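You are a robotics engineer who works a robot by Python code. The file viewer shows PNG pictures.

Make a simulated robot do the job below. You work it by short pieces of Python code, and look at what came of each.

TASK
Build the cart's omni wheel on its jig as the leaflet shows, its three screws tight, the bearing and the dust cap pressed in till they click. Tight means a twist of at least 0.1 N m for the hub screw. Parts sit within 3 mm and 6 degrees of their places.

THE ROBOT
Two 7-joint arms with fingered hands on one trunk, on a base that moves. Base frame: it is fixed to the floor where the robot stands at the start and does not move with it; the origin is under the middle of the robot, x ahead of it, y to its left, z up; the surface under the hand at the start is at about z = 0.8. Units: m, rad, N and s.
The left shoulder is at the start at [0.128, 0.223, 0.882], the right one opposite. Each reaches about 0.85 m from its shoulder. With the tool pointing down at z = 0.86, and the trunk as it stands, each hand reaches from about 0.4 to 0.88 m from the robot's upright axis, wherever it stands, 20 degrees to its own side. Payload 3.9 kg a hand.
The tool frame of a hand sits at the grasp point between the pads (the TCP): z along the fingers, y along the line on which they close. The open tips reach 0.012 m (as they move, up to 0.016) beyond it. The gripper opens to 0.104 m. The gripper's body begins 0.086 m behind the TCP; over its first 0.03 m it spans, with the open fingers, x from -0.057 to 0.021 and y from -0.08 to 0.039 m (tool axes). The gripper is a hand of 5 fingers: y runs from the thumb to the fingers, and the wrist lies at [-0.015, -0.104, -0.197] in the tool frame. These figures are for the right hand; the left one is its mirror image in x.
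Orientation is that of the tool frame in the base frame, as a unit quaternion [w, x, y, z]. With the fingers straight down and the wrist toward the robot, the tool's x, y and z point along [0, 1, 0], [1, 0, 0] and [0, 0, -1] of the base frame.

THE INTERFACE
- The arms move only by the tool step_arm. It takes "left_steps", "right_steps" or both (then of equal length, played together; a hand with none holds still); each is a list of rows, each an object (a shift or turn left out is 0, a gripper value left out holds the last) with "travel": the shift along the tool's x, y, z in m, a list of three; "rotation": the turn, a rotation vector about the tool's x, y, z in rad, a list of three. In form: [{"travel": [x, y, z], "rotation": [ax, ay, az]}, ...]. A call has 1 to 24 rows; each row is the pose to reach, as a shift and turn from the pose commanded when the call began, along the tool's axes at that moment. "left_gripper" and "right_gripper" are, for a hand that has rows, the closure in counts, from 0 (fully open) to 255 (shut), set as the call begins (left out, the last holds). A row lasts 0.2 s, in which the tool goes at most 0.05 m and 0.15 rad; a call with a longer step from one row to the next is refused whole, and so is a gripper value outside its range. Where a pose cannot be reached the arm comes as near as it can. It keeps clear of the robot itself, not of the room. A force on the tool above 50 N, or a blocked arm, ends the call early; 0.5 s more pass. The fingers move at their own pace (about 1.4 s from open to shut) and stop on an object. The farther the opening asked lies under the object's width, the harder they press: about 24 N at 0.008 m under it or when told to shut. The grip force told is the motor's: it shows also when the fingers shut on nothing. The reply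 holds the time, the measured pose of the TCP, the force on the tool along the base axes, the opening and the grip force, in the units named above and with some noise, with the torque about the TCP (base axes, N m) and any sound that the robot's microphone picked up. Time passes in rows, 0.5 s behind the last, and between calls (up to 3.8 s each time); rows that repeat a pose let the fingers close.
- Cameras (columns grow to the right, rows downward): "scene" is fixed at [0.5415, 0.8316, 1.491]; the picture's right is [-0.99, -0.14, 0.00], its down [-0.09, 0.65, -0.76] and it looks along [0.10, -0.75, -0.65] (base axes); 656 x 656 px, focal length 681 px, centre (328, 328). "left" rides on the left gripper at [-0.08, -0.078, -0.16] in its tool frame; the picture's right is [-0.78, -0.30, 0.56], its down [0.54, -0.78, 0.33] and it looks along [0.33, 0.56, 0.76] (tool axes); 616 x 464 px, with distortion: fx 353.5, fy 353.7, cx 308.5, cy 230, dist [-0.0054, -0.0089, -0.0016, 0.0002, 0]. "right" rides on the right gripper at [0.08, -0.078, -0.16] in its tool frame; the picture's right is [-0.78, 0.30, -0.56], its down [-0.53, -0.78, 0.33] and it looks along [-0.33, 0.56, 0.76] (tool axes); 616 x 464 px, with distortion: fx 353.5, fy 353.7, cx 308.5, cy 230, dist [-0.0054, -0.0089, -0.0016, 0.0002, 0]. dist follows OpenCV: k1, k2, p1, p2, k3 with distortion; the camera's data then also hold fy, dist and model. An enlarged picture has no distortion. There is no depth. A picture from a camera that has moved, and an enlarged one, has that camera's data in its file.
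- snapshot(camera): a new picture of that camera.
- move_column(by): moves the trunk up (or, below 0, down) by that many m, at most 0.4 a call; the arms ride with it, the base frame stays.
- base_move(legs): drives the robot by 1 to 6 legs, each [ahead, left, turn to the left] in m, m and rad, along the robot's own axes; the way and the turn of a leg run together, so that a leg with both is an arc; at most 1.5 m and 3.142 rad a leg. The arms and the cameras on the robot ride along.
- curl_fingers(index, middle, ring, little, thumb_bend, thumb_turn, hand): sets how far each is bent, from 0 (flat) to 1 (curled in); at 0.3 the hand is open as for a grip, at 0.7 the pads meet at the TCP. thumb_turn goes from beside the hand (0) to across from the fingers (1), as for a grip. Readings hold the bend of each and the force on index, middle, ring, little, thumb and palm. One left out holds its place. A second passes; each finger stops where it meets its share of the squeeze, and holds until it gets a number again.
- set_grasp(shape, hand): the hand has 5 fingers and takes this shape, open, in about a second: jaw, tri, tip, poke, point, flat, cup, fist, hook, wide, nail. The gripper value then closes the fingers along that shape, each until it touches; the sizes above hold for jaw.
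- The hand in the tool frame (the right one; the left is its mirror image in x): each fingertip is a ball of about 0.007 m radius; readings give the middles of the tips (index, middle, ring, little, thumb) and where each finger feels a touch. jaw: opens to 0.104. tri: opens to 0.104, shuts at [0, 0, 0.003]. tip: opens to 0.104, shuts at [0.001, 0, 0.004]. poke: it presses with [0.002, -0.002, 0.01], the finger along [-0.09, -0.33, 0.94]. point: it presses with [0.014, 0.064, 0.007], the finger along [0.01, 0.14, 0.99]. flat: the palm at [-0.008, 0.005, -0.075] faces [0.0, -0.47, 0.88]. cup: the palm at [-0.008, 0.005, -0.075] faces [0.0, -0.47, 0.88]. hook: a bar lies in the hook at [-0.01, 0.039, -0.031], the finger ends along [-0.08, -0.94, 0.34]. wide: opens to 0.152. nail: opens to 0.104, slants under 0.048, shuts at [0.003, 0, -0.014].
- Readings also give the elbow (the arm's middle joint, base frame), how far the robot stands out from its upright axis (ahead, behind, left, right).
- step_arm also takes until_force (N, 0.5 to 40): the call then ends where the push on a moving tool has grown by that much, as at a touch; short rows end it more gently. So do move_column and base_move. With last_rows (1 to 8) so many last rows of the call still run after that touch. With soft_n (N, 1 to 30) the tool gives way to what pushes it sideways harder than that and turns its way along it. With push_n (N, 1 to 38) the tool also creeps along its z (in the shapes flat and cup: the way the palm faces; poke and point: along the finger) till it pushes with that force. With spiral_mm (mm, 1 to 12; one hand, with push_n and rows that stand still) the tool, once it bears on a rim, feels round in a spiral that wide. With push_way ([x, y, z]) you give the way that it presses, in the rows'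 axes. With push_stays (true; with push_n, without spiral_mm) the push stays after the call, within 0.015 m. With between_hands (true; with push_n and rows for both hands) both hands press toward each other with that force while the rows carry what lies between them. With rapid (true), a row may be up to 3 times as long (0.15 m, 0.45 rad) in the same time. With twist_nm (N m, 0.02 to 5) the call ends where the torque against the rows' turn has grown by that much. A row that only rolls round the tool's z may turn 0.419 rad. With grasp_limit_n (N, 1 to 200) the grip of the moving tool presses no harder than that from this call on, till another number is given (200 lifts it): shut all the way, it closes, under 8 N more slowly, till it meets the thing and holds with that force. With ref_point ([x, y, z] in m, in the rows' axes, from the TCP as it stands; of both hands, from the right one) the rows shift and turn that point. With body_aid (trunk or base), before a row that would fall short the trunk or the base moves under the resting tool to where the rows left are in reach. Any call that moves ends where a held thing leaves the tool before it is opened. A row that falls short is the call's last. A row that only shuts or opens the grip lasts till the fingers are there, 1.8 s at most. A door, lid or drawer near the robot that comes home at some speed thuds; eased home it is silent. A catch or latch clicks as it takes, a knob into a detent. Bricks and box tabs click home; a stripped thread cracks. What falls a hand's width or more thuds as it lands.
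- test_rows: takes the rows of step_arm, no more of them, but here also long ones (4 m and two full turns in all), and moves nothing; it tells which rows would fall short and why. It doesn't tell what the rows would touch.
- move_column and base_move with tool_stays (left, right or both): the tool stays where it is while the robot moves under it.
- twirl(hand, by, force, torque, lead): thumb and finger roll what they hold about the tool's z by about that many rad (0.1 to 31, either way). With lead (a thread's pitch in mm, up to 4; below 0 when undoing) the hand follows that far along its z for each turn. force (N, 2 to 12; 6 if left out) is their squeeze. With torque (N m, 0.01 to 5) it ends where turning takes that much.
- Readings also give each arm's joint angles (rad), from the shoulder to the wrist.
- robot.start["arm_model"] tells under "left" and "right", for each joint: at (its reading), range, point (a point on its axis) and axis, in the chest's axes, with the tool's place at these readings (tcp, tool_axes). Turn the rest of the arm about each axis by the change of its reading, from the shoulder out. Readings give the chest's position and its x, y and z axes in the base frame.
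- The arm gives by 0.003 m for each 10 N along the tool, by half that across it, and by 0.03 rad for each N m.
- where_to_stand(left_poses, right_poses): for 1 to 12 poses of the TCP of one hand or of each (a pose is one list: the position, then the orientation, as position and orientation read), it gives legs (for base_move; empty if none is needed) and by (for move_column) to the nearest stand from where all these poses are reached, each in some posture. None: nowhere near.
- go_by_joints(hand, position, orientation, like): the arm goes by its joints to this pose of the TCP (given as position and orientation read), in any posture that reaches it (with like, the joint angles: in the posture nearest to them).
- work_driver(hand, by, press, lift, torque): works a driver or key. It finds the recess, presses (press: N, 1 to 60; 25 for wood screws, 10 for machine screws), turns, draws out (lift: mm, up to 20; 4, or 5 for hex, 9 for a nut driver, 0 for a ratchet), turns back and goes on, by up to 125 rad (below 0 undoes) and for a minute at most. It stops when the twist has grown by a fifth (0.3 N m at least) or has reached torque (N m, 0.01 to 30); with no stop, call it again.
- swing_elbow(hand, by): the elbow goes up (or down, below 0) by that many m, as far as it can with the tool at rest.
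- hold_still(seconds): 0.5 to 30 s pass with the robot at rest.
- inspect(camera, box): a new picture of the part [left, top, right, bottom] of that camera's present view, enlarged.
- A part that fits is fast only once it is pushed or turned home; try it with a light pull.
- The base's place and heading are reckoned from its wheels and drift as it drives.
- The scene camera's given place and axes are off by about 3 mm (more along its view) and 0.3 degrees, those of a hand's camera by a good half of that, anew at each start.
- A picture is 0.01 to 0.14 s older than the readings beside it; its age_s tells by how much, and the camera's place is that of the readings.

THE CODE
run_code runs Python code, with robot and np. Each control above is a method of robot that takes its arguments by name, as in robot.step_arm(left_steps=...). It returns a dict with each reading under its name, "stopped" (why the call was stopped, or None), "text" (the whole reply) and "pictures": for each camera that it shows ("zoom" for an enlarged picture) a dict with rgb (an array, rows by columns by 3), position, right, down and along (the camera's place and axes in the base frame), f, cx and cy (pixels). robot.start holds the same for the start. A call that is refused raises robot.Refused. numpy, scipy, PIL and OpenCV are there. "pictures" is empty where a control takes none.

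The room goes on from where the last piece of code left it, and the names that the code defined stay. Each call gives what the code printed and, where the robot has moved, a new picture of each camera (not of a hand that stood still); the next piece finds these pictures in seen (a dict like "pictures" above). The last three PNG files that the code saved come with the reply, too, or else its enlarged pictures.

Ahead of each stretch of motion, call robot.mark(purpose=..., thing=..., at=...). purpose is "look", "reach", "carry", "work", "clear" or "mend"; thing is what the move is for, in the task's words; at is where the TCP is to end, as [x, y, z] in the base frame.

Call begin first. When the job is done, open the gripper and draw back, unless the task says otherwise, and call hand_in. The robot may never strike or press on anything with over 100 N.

Request:
begin()

```text
The code runs in /workdir/runs/start0.
clock: 0.0
left_position: [0.3976, 0.2707, 1.1432]
left_orientation: [0.001, 0.707, 0.708, 0.0]
left_ft_force: [-0.2, 0.3, 0.1]
left_torque: [-0.03, -0.04, 0.02]
left_grip_width: 0.1037
left_finger_force: 0.1
left_shape: jaw
left_bend: [0.3, 0.3, 0.3, 0.3, 0.3, 0.97]
left_finger forces: [0.0, 0.0, 0.1, 0.0, 0.1, 0.0]
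left_fingertips: [[-0.0063, 0.0573, 0.0027], [0.0119, 0.0588, 0.0045], [0.0281, 0.0599, 0.0001], [0.0432, 0.0572, -0.0192], [0.0003, -0.0592, 0.002]]
left_joint angles: [0.508, 2.409, 0.911, 1.489, 2.241, -1.735, 0.569]
left_elbow: [0.123, 0.4324, 1.1353]
right_position: [0.4328, -0.0584, 1.1128]
right_orientation: [-0.001, 0.707, 0.707, -0.001]
right_ft_force: [0.3, 0.1, -0.7]
right_torque: [0.01, 0.0, 0.01]
right_grip_width: 0.1036
right_finger_force: 0.0
right_shape: jaw
right_bend: [0.3, 0.3, 0.3, 0.3, 0.3, 0.97]
right_finger forces: [0.0, 0.0, 0.0, 0.1, 0.1, 0.0]
right_fingertips: [[0.0054, 0.0579, 0.0025], [-0.0113, 0.0595, 0.0038], [-0.0282, 0.0594, -0.0005], [-0.0436, 0.0577, -0.019], [-0.0004, -0.0587, 0.0016]]
right_joint angles: [2.923, 0.358, -1.239, 1.464, -1.339, 2.011, -1.939]
right_elbow: [0.3115, -0.321, 1.1357]
trunk travel left (down, up): [-0.04, 0.351]
robot x, y, heading: [0.0007, -0.0009, 0.001]
stands out: [0.509, 0.459, 0.511, 0.394]
chest position: [0.0934, 0.002, 0.8991]
chest axes: [[0.9064, -0.0004, -0.4223], [0.0, 1.0, -0.0009], [0.4223, 0.0008, 0.9064]]
at 0 s; pictures: scene, right, left
```

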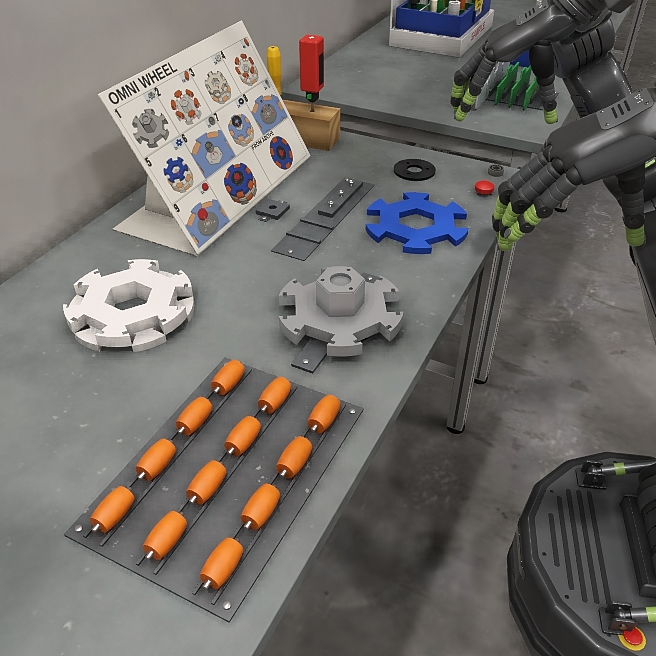

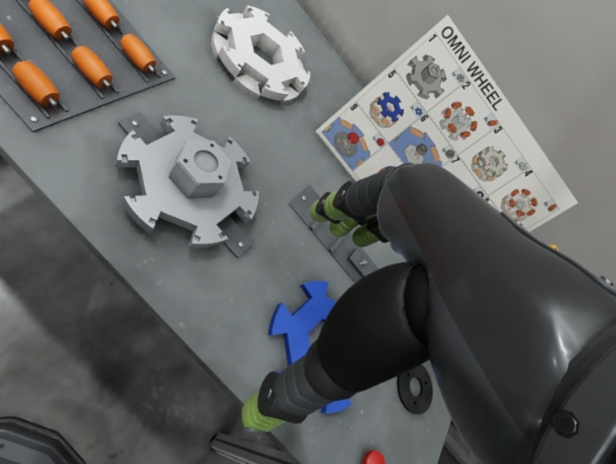

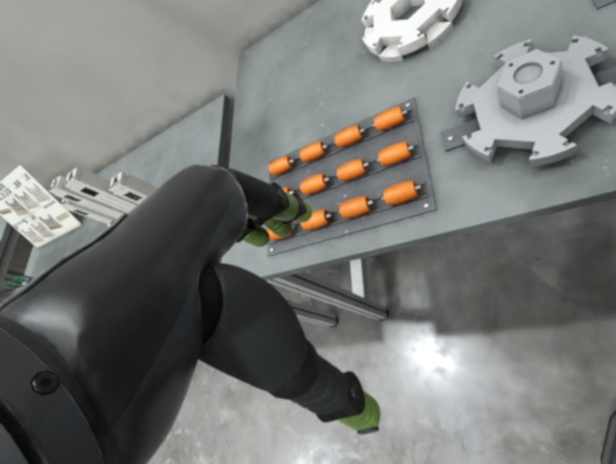

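```python
from PIL import Image
import cv2
def zoom(cam, box, name=None):
    r = robot.inspect(camera=cam, box=box)
    p = r['pictures']['zoom']
    if name: Image.fromarray(p['rgb']).save(name)
    return p
print(robot.start.keys())
for k,v in robot.start['pictures'].items():
    print(k, {a:b for a,b in v.items() if a!='rgb'})
z=zoom('scene',[90,15,320,255],'a.png'); print(z['rgb'].shape, {a:b for a,b in z.items() if a!='rgb'})
z=zoom('right',[310,10,590,240],'b.png')
print(robot.start['arm_model'])
```

```text
dict_keys(['stopped', 'text', 'clock', 'left_position', 'left_orientation', 'left_ft_force', 'left_torque', 'left_grip_width', 'left_finger_force', 'left_shape', 'left_bend', 'left_finger forces', 'left_fingertips', 'left_joint angles', 'left_elbow', 'right_position', 'right_orientation', 'right_ft_force', 'right_torque', 'right_grip_width', 'right_finger_force', 'right_shape', 'right_bend', 'right_finger forces', 'right_fingertips', 'right_joint angles', 'right_elbow', 'trunk travel left (down, up)', 'robot x, y, heading', 'stands out', 'chest position', 'chest axes', 'pictures', 'arm_model'])
scene {'position': array([0.5415, 0.8316, 1.491 ]), 'right': array([-0.9904, -0.1383,  0.    ]), 'down': array([-0.0901,  0.6455, -0.7585]), 'along': array([ 0.1049, -0.7512, -0.6517]), 'f': 681.1, 'cx': 328.0, 'cy': 328.0, 'age_s': 0.089}
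right {'position': array([0.3545, 0.0228, 1.272 ]), 'right': array([ 0.298 , -0.7753,  0.5568]), 'down': array([-0.7769, -0.5359, -0.3304]), 'along': array([ 0.5545, -0.3342, -0.7621]), 'f': 353.5, 'cx': 308.5, 'cy': 230.0, 'fy': 353.7, 'dist': array([-0.0054, -0.0089, -0.0016,  0.0002,  0.    ]), 'model': 'radial', 'age_s': 0.016}
left {'position': array([0.32  , 0.1893, 1.3034]), 'right': array([-0.2954, -0.778 , -0.5545]), 'down': array([-0.7766,  0.5336, -0.3349]), 'along': array([ 0.5563,  0.3317, -0.7619]), 'f': 353.5, 'cx': 308.5, 'cy': 230.0, 'fy': 353.7, 'dist': array([-0.0054, -0.0089, -0.0016,  0.0002,  0.    ]), 'model': 'radial', 'age_s': 0.031}
(656, 656, 3) {'position': array([0.5415, 0.8316, 1.491 ]), 'right': array([-0.9904, -0.1383,  0.    ]), 'down': array([-0.0901,  0.6455, -0.7585]), 'along': array([ 0.1049, -0.7512, -0.6517]), 'f': 1861.8, 'cx': 664.2, 'cy': 855.5, 'age_s': 0.089}
{'left': {'at': [0.50876, 2.40855, 0.91141, 1.48929, 2.24135, -1.73486, 0.56968], 'range': [[-1.15192, 2.96706], [-0.40143, 2.56563], [-2.56563, 2.56563], [0.03491, 2.51327], [-2.86234, 2.86234], [-2.00713, 2.00713], [-3.00197, 3.00197]], 'point': [[0.0378, 0.1528, 0.0001], [0.0378, 0.2223, 0.0002], [0.002, 0.288, 0.0639], [-0.0759, 0.4295, 0.2279], [-0.0598, 0.3924, 0.318], [-0.0094, 0.2831, 0.4848], [0.0392, 0.2831, 0.459]], 'axis': [[0.0004, -1.0, -0.0008], [0.8723, -0.0001, 0.489], [0.3637, -0.6685, -0.6487], [0.8897, 0.4555, 0.0294], [-0.2454, 0.5315, -0.8107], [-0.2513, -0.8426, -0.4764], [-0.8836, -0.0012, 0.4682]], 'slides': [False, False, False, False, False, False, False], 'tcp': [0.1689, 0.2683, 0.3504], 'tool_axes': [[-0.0015, 1.0, -0.0002], [0.9057, 0.0014, 0.4239], [0.4239, 0.0004, -0.9057]]}, 'right': {'at': [2.92273, 0.35849, -1.23971, 1.46485, -1.33937, 2.01132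, -1.93958], 'range': [[-1.15192, 2.96706], [-0.40143, 2.56563], [-2.56563, 2.56563], [0.03491, 2.51327], [-2.86234, 2.86234], [-2.00713, 2.00713], [-3.00197, 3.00197]], 'point': [[0.0379, -0.1543, -0.0001], [0.0379, -0.2238, -0.0002], [0.0577, -0.2584, 0.0897], [0.099, -0.3213, 0.3072], [0.0819, -0.2486, 0.3719], [0.0359, -0.0752, 0.4725], [0.0844, -0.0752, 0.4467]], 'axis': [[0.0004, -1.0, -0.0008], [0.9766, 0.0005, -0.215], [0.2014, -0.3516, 0.9142], [-0.948, -0.3048, 0.0917], [-0.2237, 0.843, 0.4892], [-0.4378, 0.3615, -0.8232], [0.883, 0.0008, -0.4693]], 'slides': [False, False, False, False, False, False, False], 'tcp': [0.2139, -0.06, 0.3379], 'tool_axes': [[-0.0002, 1.0, 0.0014], [0.9062, -0.0005, 0.4228], [0.4228, 0.0013, -0.9062]]}}
at 0 s; pictures: a.png, b.png
```

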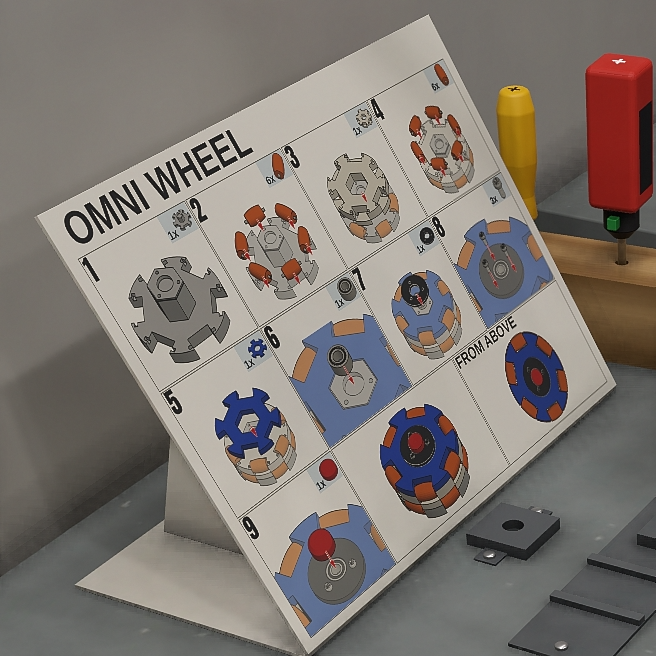

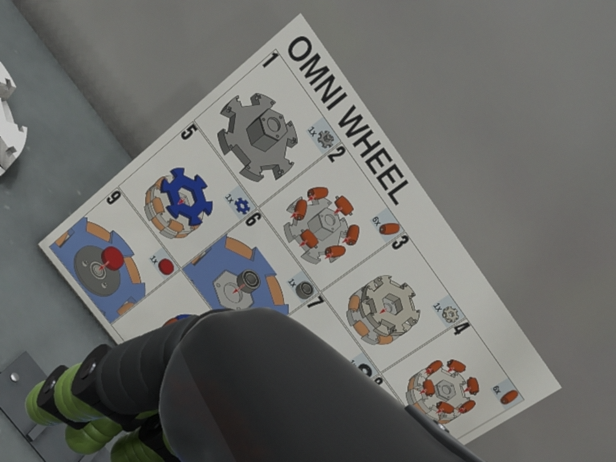

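```python
z=zoom('scene',[110,70,220,180],'a.png')
z=zoom('scene',[190,25,300,135],'b.png')
z=zoom('scene',[160,125,270,245],'c.png')
```

```text
at 0 s; pictures: a.png, b.png, c.png
```

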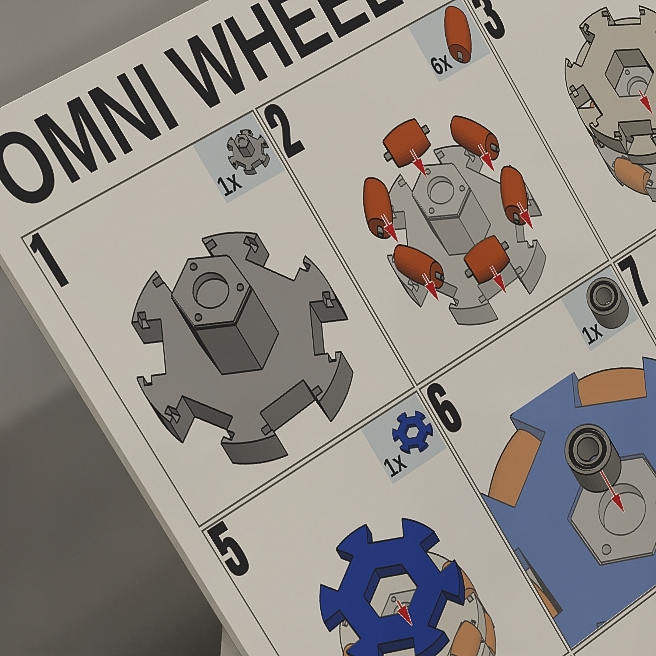

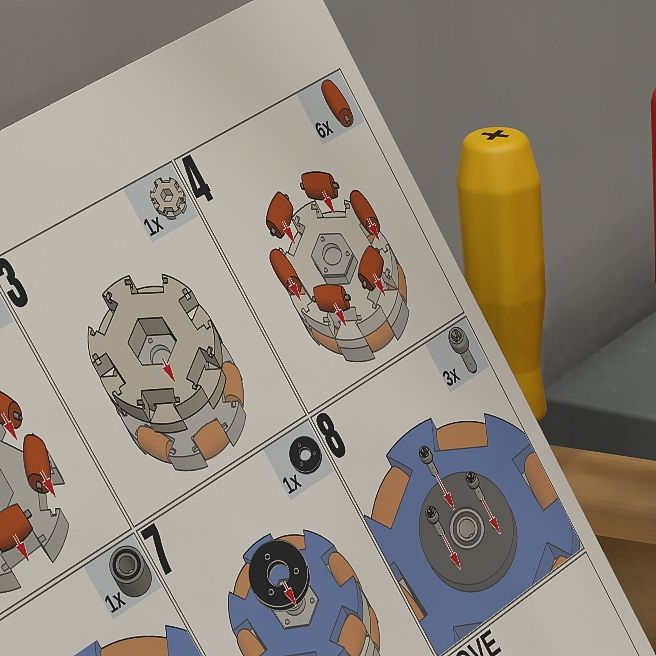

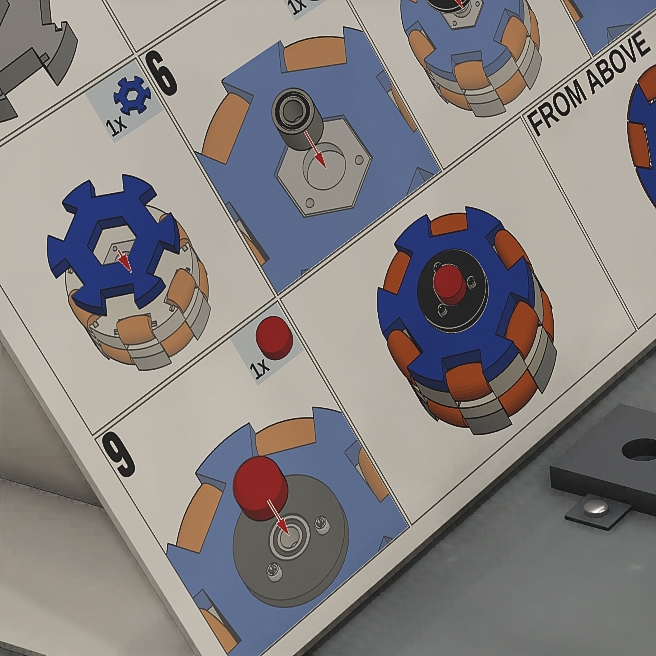

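```python
z=zoom('scene',[270,240,410,380],'a.png')
z=zoom('scene',[55,230,205,380],'b.png')
z=zoom('scene',[355,130,515,290],'c.png')
```

```text
at 0 s; pictures: a.png, b.png, c.png
```

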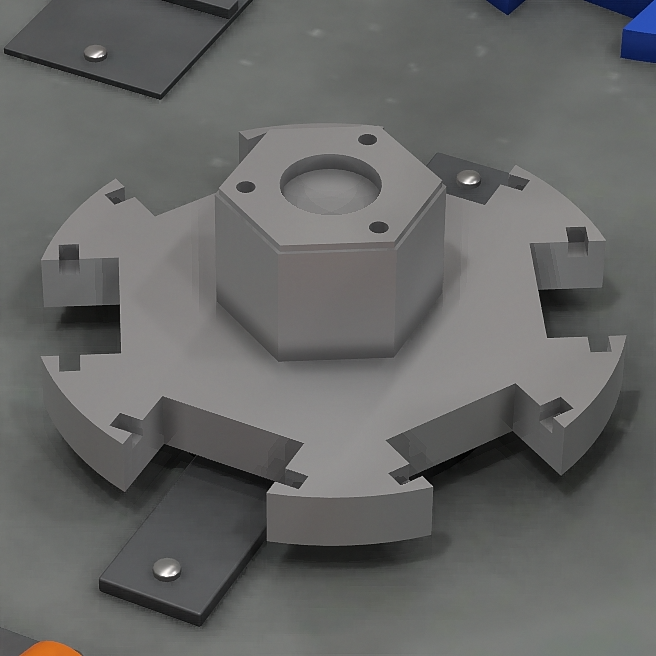

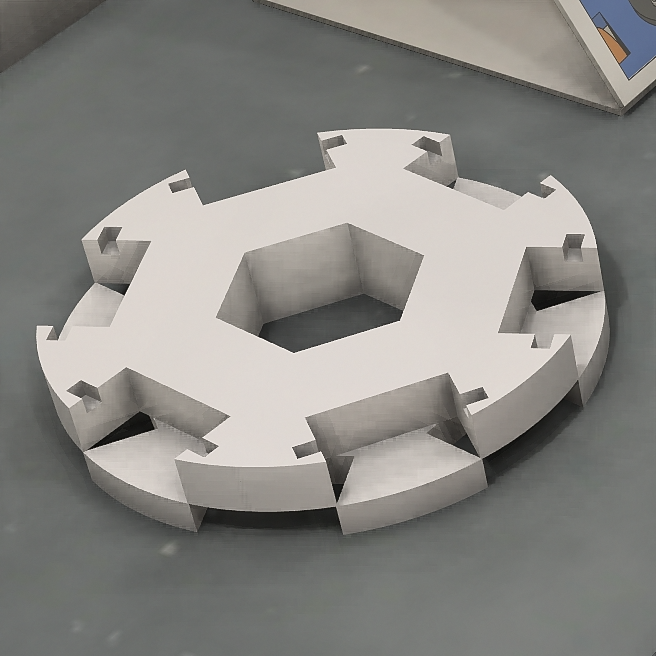

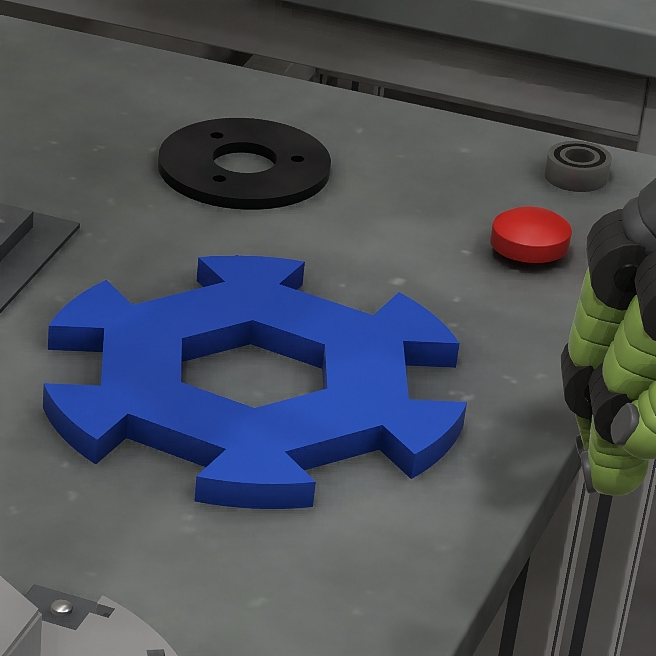

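```python
z=zoom('scene',[245,155,385,295],'a.png')
z=zoom('scene',[240,25,370,155],'b.png')
z=zoom('scene',[60,340,370,650],'c.png')
```

```text
at 0 s; pictures: a.png, b.png, c.png
```

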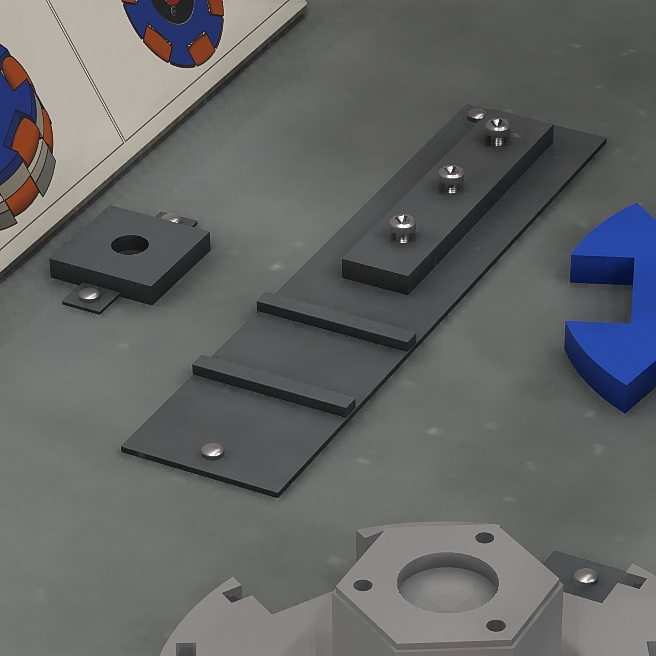

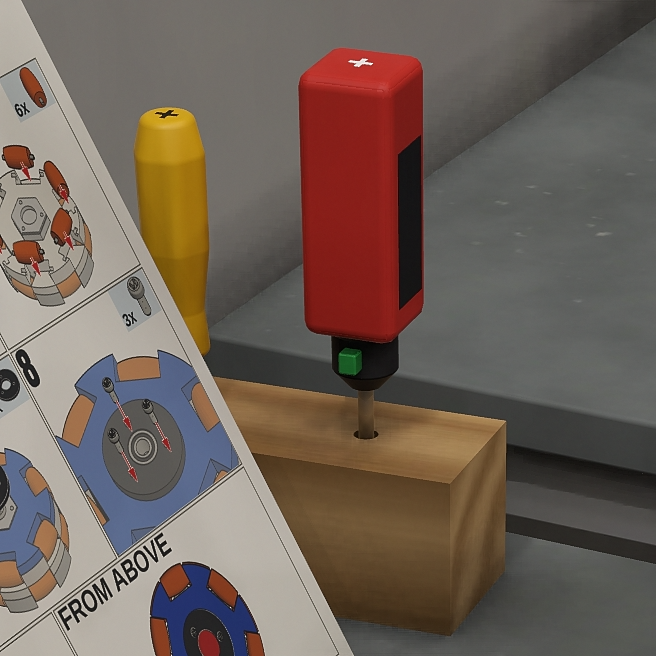

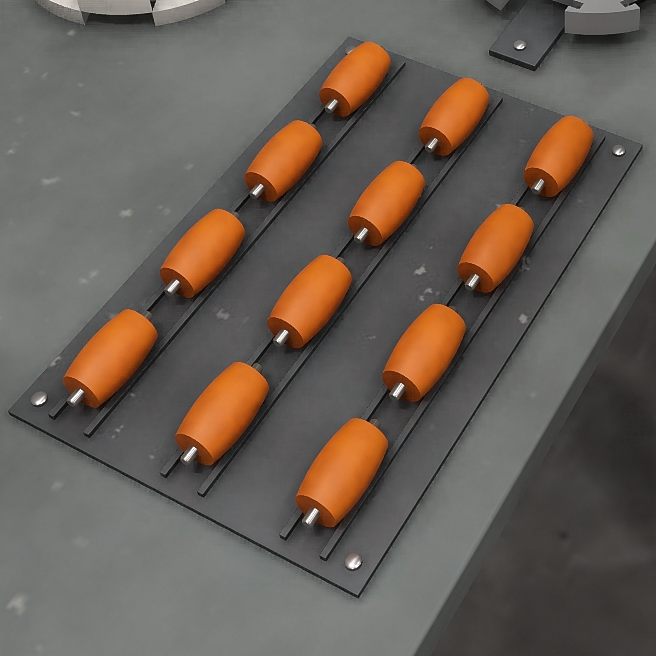

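```python
import pickle, json
from scipy.spatial.transform import Rotation as Rot
from scipy.optimize import least_squares
np.set_printoptions(precision=4, suppress=True, linewidth=160)
def ray(p,u,v):
    x=(u-p['cx'])/p['f']; y=(v-p['cy'])/p.get('fy',p['f'])
    if 'dist' in p and p['dist'] is not None:
        K=np.eye(3); pt=cv2.undistortPoints(np.array([[[x,y]]],float),K,np.array(p['dist'],float))[0,0]; x,y=pt
    d=p['along']+x*p['right']+y*p['down']
    return np.array(p['position'],float), d/np.linalg.norm(d)
def onz(p,u,v,z):
    o,d=ray(p,u,v); return o+d*(z-o[2])/d[2]
def proj(p,X):
    X=np.atleast_2d(X)-p['position']
    zz=X@p['along']; x=X@p['right']/zz; y=X@p['down']/zz
    if 'dist' in p and p['dist'] is not None:
        k1,k2,p1,p2,k3=p['dist']; r2=x*x+y*y; c=1+k1*r2+k2*r2*r2+k3*r2**3
        x,y=x*c+2*p1*x*y+p2*(r2+2*x*x), y*c+p1*(r2+2*y*y)+2*p2*x*y
    return np.stack([p['cx']+p['f']*x,p['cy']+p.get('fy',p['f'])*y],1)
def tri(obs):
    A=np.zeros((3,3));b=np.zeros(3)
    for p,u,v in obs:
        o,d=ray(p,u,v); M=np.eye(3)-np.outer(d,d); A+=M;b+=M@o
    X=np.linalg.solve(A,b)
    res=[np.linalg.norm(np.cross(X-ray(p,u,v)[0],ray(p,u,v)[1])) for p,u,v in obs]
    return X,np.array(res)
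Z={}
Z['hubR']=zoom('right',[100,105,280,265],'a.png')
Z['hubL']=zoom('left',[436,20,616,180],'b.png')
Z['hubS']=zoom('scene',[270,240,410,380],'c.png')
for k,p in Z.items(): print(k,p['rgb'].shape,{a:b for a,b in p.items() if a!='rgb'})
```

```text
hubR (462, 616, 3) {'position': array([0.3545, 0.0228, 1.272 ]), 'right': array([ 0.298 , -0.7753,  0.5568]), 'down': array([-0.7769, -0.5359, -0.3304]), 'along': array([ 0.5545, -0.3342, -0.7621]), 'f': 1018.1, 'cx': 650.4, 'cy': 360.3, 'age_s': 0.016}
hubL (462, 616, 3) {'position': array([0.32  , 0.1893, 1.3034]), 'right': array([-0.2954, -0.778 , -0.5545]), 'down': array([-0.7766,  0.5336, -0.3349]), 'along': array([ 0.5563,  0.3317, -0.7619]), 'f': 1004.3, 'cx': -305.2, 'cy': 603.6, 'age_s': 0.031}
hubS (656, 656, 3) {'position': array([0.5415, 0.8316, 1.491 ]), 'right': array([-0.9904, -0.1383,  0.    ]), 'down': array([-0.0901,  0.6455, -0.7585]), 'along': array([ 0.1049, -0.7512, -0.6517]), 'f': 3191.6, 'cx': 271.8, 'cy': 412.3, 'age_s': 0.089}
at 0 s; pictures: a.png, b.png, c.png
```

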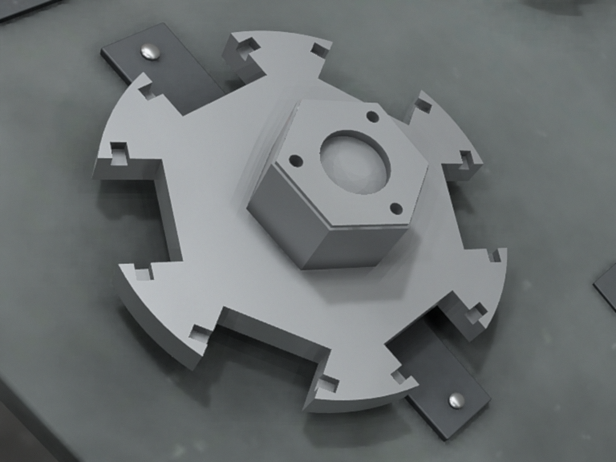

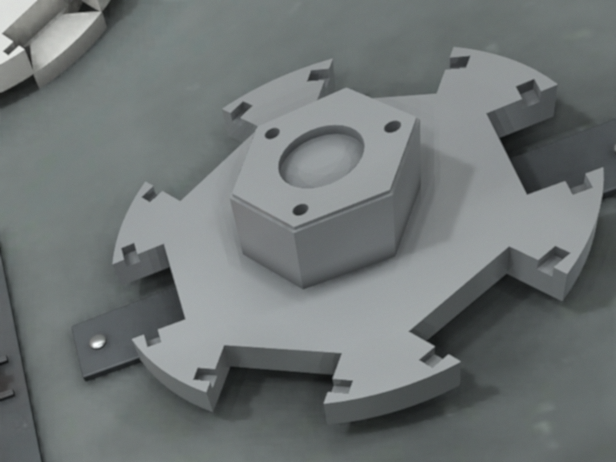

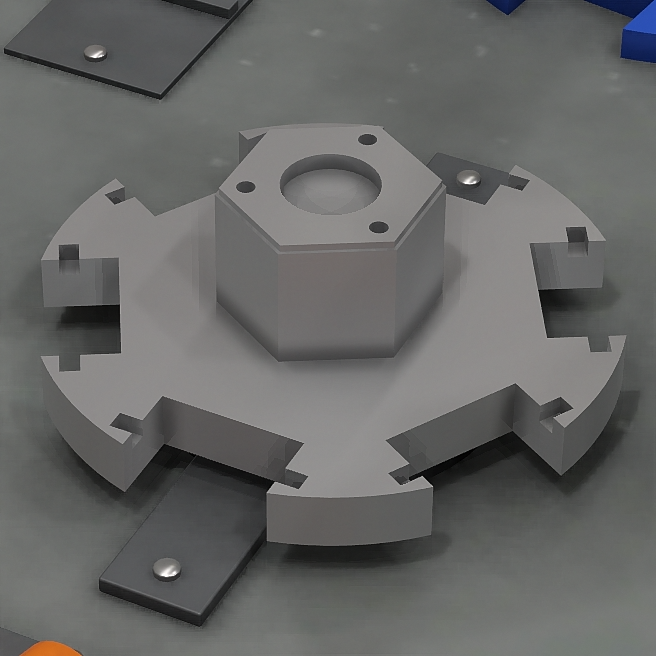

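```python
S,R_,L_=Z['hubS'],Z['hubR'],Z['hubL']
pts={'A':[(245.5,187),(372.5,117),(272,133)],'B':[(367.5,139.5),(396.5,208.5),(392.5,126.5)],'C':[(379,227),(295.5,161),(300.5,209.5)],
'riv1':[(167,569),(150,52),(97.5,342)],'riv2':[(469,178),(456.5,400.5),None]}
for k,v in pts.items():
    ob=[(p,*q) for p,q in zip((S,R_,L_),v) if q]
    print(k,*tri(ob), 'S+R',*tri(ob[:2]), 'R+L', tri(ob[1:])[0] if len(ob)>2 else '')
```

```text
A [0.6617 0.0242 0.8835] [0.0011 0.0013 0.0012] S+R [0.6619 0.025  0.8838] [0.001 0.001] R+L [0.6567 0.0253 0.889 ]
B [ 0.6263 -0.006   0.8841] [0.001  0.0011 0.0011] S+R [ 0.6265 -0.0052  0.8845] [0.0008 0.0008] R+L [ 0.6222 -0.0046  0.8891]
C [0.6173 0.0395 0.884 ] [0.0009 0.0012 0.0011] S+R [0.6175 0.0404 0.8843] [0.0008 0.0008] R+L [0.6132 0.0404 0.8892]
riv1 [0.6723 0.1249 0.8101] [0.0006 0.0012 0.0012] S+R [0.6724 0.1258 0.8105] [0.0005 0.0005] R+L [0.6675 0.1246 0.8166]
riv2 [ 0.5982 -0.0856  0.8133] [0.0006 0.0006] S+R [ 0.5982 -0.0856  0.8133] [0.0006 0.0006] R+L
at 0 s; pictures: none, as the robot has not moved
```

```python
P0=robot.start['pictures']; sc=P0['scene']
for n,(u,v,z) in {'white':(128,295,0.838),'blue':(417,218,0.818),'black':(414,168,0.81),'bearing':(496,168,0.818),'cap':(484,186,0.82),
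 'screw1':(331,203,0.825),'screw2':(341,193,0.825),'screw3':(351,182,0.825),'block':(273,207,0.818),'drv_hole':(312,111,0.87),'drv_top':(311,37,1.0),
 'r11':(228,376,0.82),'r14':(112,509,0.82),'r31':(324,413,0.82),'r34':(221,564,0.82),'edge1':(258,656,0.805),'edge2':(490,250,0.805),'leafL':(197,256,0.805),'leafR':(311,157,0.805)}.items():
    print(n,onz(sc,u,v,z))
Z['wR']=zoom('right',[195,0,335,105],'a.png')
Z['rR']=zoom('right',[0,0,187,140],'b.png')
Z['rL']=zoom('left',[255,90,455,260],'c.png')
```

```text
white [0.9663 0.0438 0.838 ]
blue [ 0.5288 -0.2793  0.818 ]
black [ 0.543  -0.4919  0.81  ]
bearing [ 0.3735 -0.5001  0.818 ]
cap [ 0.4013 -0.4157  0.82  ]
screw1 [ 0.6936 -0.2993  0.825 ]
screw2 [ 0.6795 -0.3398  0.825 ]
screw3 [ 0.6651 -0.3861  0.825 ]
block [ 0.803  -0.2811  0.818 ]
drv_hole [ 0.7791 -0.6126  0.87  ]
drv_top [ 0.7934 -0.7023  1.    ]
r11 [0.7736 0.1794 0.82  ]
r14 [0.8522 0.4103 0.82  ]
r31 [0.6309 0.2294 0.82  ]
r34 [0.7097 0.4605 0.82  ]
edge1 [0.6517 0.5442 0.805 ]
edge2 [ 0.3953 -0.2105  0.805 ]
leafL [ 0.9075 -0.1201  0.805 ]
leafR [ 0.7679 -0.5215  0.805 ]
at 0 s; pictures: a.png, b.png, c.png
```

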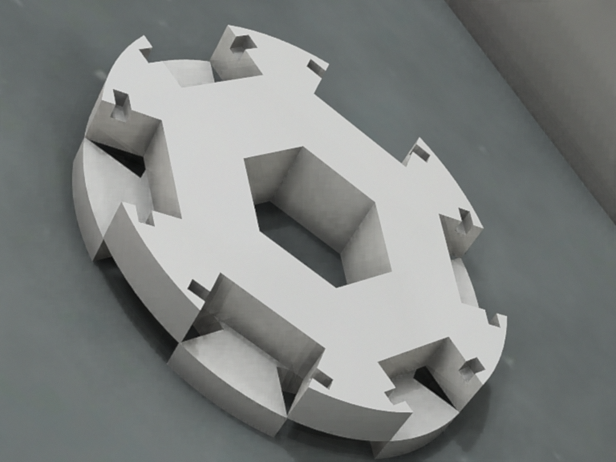

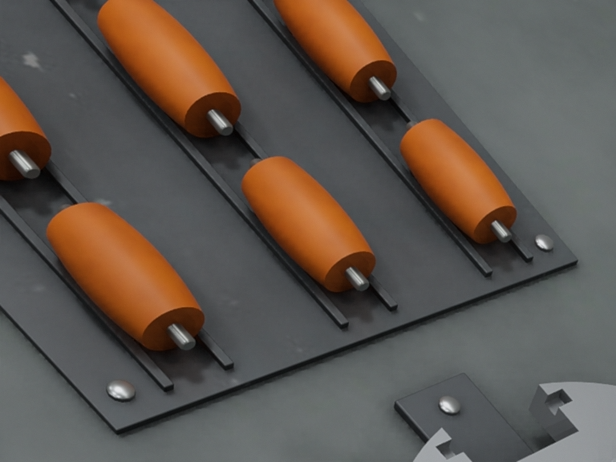

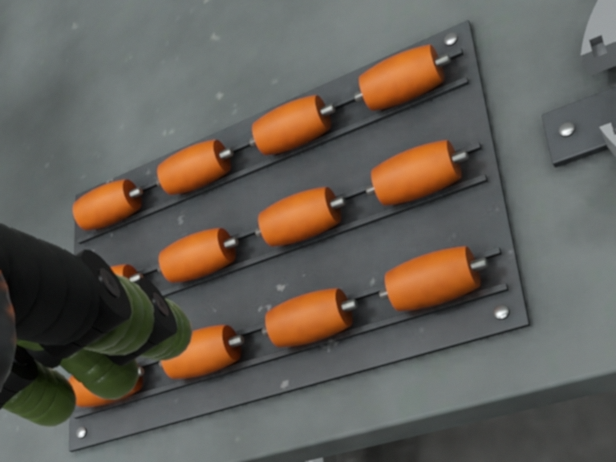

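```python
from scipy import ndimage as ndi
def Rz(a): c,s=np.cos(a),np.sin(a); return np.array([[c,-s,0],[s,c,0],[0,0,1.]])
def adj(p,d):
    # d: 3 shift (m), 3 rotvec (rad) in base axes
    q=dict(p); Rm=Rot.from_rotvec(d[3:6]).as_matrix()
    q['position']=np.array(p['position'])+d[:3]
    for k in('right','down','along'): q[k]=Rm@p[k]
    return q
def overlay(p,polys,name,scale=2,col=(0,255,0),dots=None):
    im=cv2.resize(p['rgb'],None,fx=scale,fy=scale,interpolation=cv2.INTER_CUBIC).copy()
    for P in polys:
        uv=(proj(p,np.array(P))+0.5)*scale-0.5
        cv2.polylines(im,[np.round(uv*16).astype(np.int32)],False,col,1,cv2.LINE_AA,4)
    if dots is not None:
        for uv in (proj(p,np.array(dots))+0.5)*scale-0.5: cv2.circle(im,tuple(int(round(a*16)) for a in uv),40,(255,0,255),-1,cv2.LINE_AA,4)
    Image.fromarray(im).save(name)
def circ(c,r,n=48,a0=0,a1=2*np.pi):
    t=np.linspace(a0,a1,n+1); return np.array(c)+r*np.stack([np.cos(t),np.sin(t),0*t],1)
def plate_polys(c,yaw,Ro,w,ri,rs=None,sw=None,sl=None):
    out=[]
    xo=np.sqrt(Ro*Ro-w*w); al=np.arcsin(w/Ro)
    for k in range(6):
        M=Rz(yaw+k*np.pi/3)
        if rs is None: P=[(xo,-w),(ri,-w),(ri,w),(xo,w)]
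        else: P=[(xo,-w),(rs+sw,-w),(rs+sw,-w-sl),(rs-sw,-w-sl),(rs-sw,-w),(ri,-w),(ri,w),(rs-sw,w),(rs-sw,w+sl),(rs+sw,w+sl),(rs+sw,w),(xo,w)]
        out.append(np.array([M@np.array([a,b,0]) for a,b in P])+c)
        out.append(circ(c,Ro,6,yaw+k*np.pi/3+al,yaw+(k+1)*np.pi/3-al))
    return out
def hexp(c,yaw,r): return circ(c,r,6,yaw,yaw+2*np.pi)
for n,v in {'in1':[(163,397),(183,115.5),(183,319)],'in2':[(304,444),(161,158),(226,346)],'in3':[(387,441),(184,261),(337,352)],'in4':[(515,383),(223,306),(410,332)]}.items():
    print(n,[onz(p,*q,0.835) for p,q in zip((S,R_,L_),v)])
```

```text
in1 [array([0.6823, 0.0728, 0.835 ]), array([0.636 , 0.0929, 0.835 ]), array([0.6365, 0.0904, 0.835 ])]
in2 [array([0.6351, 0.0891, 0.835 ]), array([0.6109, 0.0885, 0.835 ]), array([0.6096, 0.0846, 0.835 ])]
in3 [array([0.6096, 0.0841, 0.835 ]), array([0.5736, 0.0553, 0.835 ]), array([0.5749, 0.0535, 0.835 ])]
in4 [array([0.5723, 0.0505, 0.835 ]), array([0.5648, 0.0317, 0.835 ]), array([0.5642, 0.0282, 0.835 ])]
at 0 s; pictures: none, as the robot has not moved
```

```python
def sample(polys,step=0.002,trim=0.0006):
    # returns list of (poly idx, seg idx, t)
    out=[]
    for i,P in enumerate(polys):
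        P=np.array(P)
        for j in range(len(P)-1):
            Ln=np.linalg.norm(P[j+1]-P[j]); n=max(1,int((Ln-2*trim)/step))
            for t in (np.arange(n)+0.5)/n:
                tt=(trim+t*(Ln-2*trim))/Ln if Ln>4*trim else 0.5
                out.append((i,j,tt))
    return out
def pts_of(polys,sm):
    A=np.array([polys[i][j] for i,j,t in sm]);B=np.array([polys[i][j+1] for i,j,t in sm]);T=np.array([t for i,j,t in sm])[:,None]
    return A+(B-A)*T,(B-A)/np.linalg.norm(B-A,axis=1)[:,None]
def find_edges(p,X,D,rng,minc=3.0,sig=0.8):
    if '_f' not in p: p['_f']=np.stack([ndi.gaussian_filter(p['rgb'][:,:,c].astype(float),sig) for c in range(3)],2)
    im=p['_f']; uv=proj(p,X); t=proj(p,X+D*1e-4)-uv; t/=np.linalg.norm(t,axis=1)[:,None]; n=np.stack([-t[:,1],t[:,0]],1)
    s=np.arange(-rng-1,rng+1.01,0.25); prof=0
    for o in(-1.5,0,1.5):
        Q=uv[:,None,:]+n[:,None,:]*s[None,:,None]+t[:,None,:]*o
        prof=prof+np.stack([ndi.map_coordinates(im[:,:,c],[Q[...,1],Q[...,0]],order=1,mode='nearest') for c in range(3)],2)/3
    g=np.linalg.norm(prof[:,8:]-prof[:,:-8],axis=2)/np.sqrt(3)/2; ss=s[4:-4]
    gw=g*np.exp(-0.5*(ss/(rng*0.9))**2)
    k=gw.argmax(1); 
    H,W=im.shape[:2]
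    ok=(g[np.arange(len(k)),k]>minc)&(k>0)&(k<len(ss)-1)&(uv[:,0]>3)&(uv[:,1]>3)&(uv[:,0]<W-4)&(uv[:,1]<H-4)
    return uv+n*ss[k][:,None],n,ok
def edgefit(model,x0,views,prior=None,rngs=(10,6,4,3,2),step=0.002,minc=2.0,verbose=True):
    # model(x)->list over views of (cam, polys)
    x=np.array(x0,float)
    for rng in rngs:
        m=model(x); dat=[]
        for (p,polys),v in zip(m,views):
            sm=sample(polys,step); X,D=pts_of(polys,sm)
            if '_f' not in v: v['_f']=np.stack([ndi.gaussian_filter(v['rgb'][:,:,c].astype(float),0.8) for c in range(3)],2)
            p['_f']=v['_f']
            e,n,ok=find_edges(p,X,D,rng,minc)
            dat.append(([s for s,o in zip(sm,ok) if o],e[ok],n[ok]))
        def res(x):
            r=[]
            for (p,polys),(sm,e,n) in zip(model(x),dat):
                if len(sm): r.append(((proj(p,pts_of(polys,sm)[0])-e)*n).sum(1))
            r=np.concatenate(r); c=max(0.6,rng/4)
            r=np.sign(r)*c*np.sqrt(np.log1p((r/c)**2))
            return np.concatenate([r,prior(x)]) if prior else r
        o=least_squares(res,x,x_scale=1e-3,diff_step=None,max_nfev=15); x=o.x
    if verbose: print('n',[len(d[0]) for d in dat],'rms',np.sqrt(np.mean(o.fun**2)))
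    return x
def base_polys(g):
    cx,cy,yaw,zp,zt,Ro,w,ri,rs,sw,sl,rh,rb,rc,rsh=g
    c=np.array([cx,cy,zp]);t=np.array([cx,cy,zt])
    return plate_polys(c,yaw,Ro,w,ri,rs,sw,sl)+[hexp(t,yaw,rh),circ(t,rb,36)]+[circ(t+Rz(yaw+k*2*np.pi/3)@[rc,0,0],rsh,10) for k in range(3)]
g0=[0.635,0.019,np.radians(10.6),0.838,0.884,0.091,0.0245,0.065,0.080,0.003,0.006,0.035,0.016,0.0268,0.003]
V=[S,R_,L_]
def model(x): return [(adj(v,x[15+6*i:21+6*i]),base_polys(x[:15])) for i,v in enumerate(V)]
sg=np.array([.003]*3+[.005]*3+([.0017]*3+[.003]*3)*2)
x=edgefit(model,g0+[0]*18,V,prior=lambda x:x[15:]/sg*1.0,rngs=(14,10,6,4,3,2))
print(x[:15],np.degrees(x[2]));print(x[15:].reshape(3,6))
for (p,pl),n in zip(model(x),'abc'): overlay(p,pl,n+'.png',scale=1.5)
xb=x.copy()
```

```text
n [525, 557, 552] rms 0.18716666518976188
[ 0.6381  0.0197  0.1907  0.8339  0.8799  0.0977  0.025   0.0687  0.0817 -0.      0.      0.0356  0.0163  0.027   0.003 ] 10.92817735680687
[[ 0.0007 -0.0005 -0.0042  0.001  -0.003  -0.0007]
 [ 0.0001 -0.0018  0.0005  0.0027  0.0001 -0.0001]
 [-0.0004  0.002   0.0008  0.0024 -0.0003  0.001 ]]
at 0 s; pictures: a.png, b.png, c.png
```

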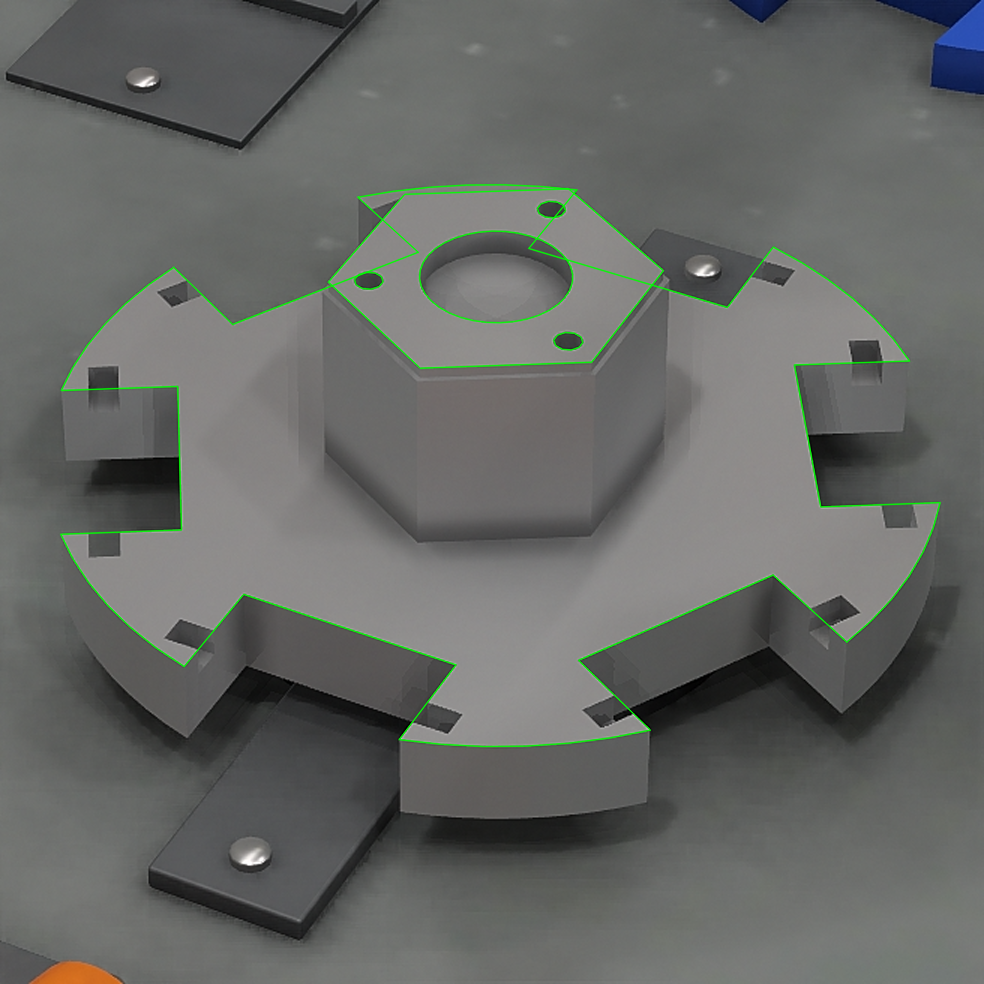

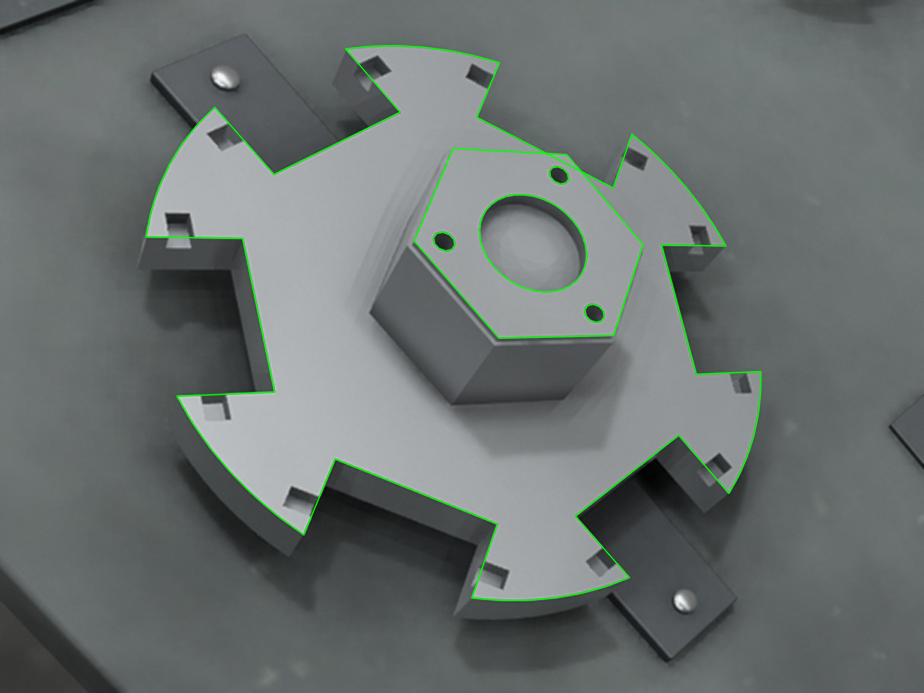

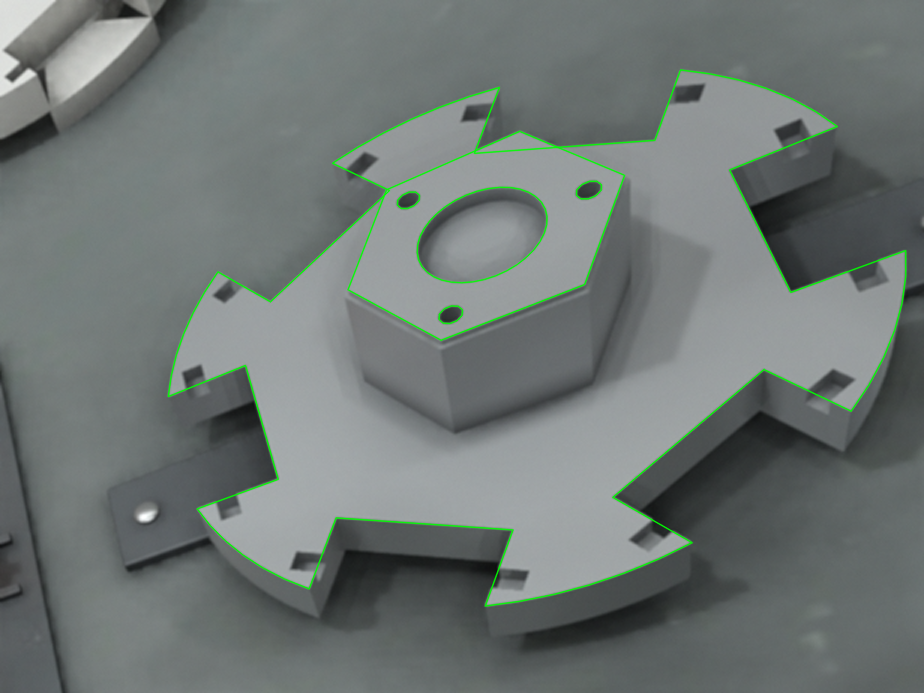

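```python
x=xb.copy(); x[8:11]=[0.0853,0.0032,0.007]
x=edgefit(model,x,V,prior=lambda x:x[15:]/sg*1.0,rngs=(3,2,2)); xb=x.copy()
print(x[:15],np.degrees(x[2]));print(x[15:].reshape(3,6))
dS,dR,dL=x[15:].reshape(3,6)
Sa=adj(S,dS)
def height_below(p,top_uv,z,bot_uv):
    X=onz(p,*top_uv,z); o,d=ray(p,*bot_uv)
    t=np.dot((X-o)[:2],d[:2])/np.dot(d[:2],d[:2]); return z-(o+t*d)[2]
print('plate thick',height_below(Sa,(267,492.5),x[3],(267,540)))
print('slot depth',height_below(Sa,(60,259.5),x[3],(60,272)),height_below(Sa,(568,241),x[3],(568,254)))
Z['r1']=zoom('scene',[190,345,300,455],'a.png')
Z['r2']=zoom('scene',[160,495,270,605],'b.png')
Z['r3']=zoom('right',[0,40,103,117],'c.png')
```

```text
n [561, 596, 591] rms 0.1562829841016341
[0.6381 0.0198 0.1909 0.8339 0.8799 0.0977 0.0249 0.0687 0.0851 0.0033 0.008  0.0356 0.0163 0.027  0.003 ] 10.935488232848016
[[ 0.0009 -0.0005 -0.0043  0.001  -0.0028 -0.0007]
 [ 0.0001 -0.0018  0.0005  0.0028 -0.0001 -0.0001]
 [-0.0004  0.002   0.0009  0.0024 -0.0003  0.0011]]
plate thick 0.01977388939489899
slot depth 0.005261101915960298 0.00547193338283225
at 0 s; pictures: a.png, b.png, c.png
```

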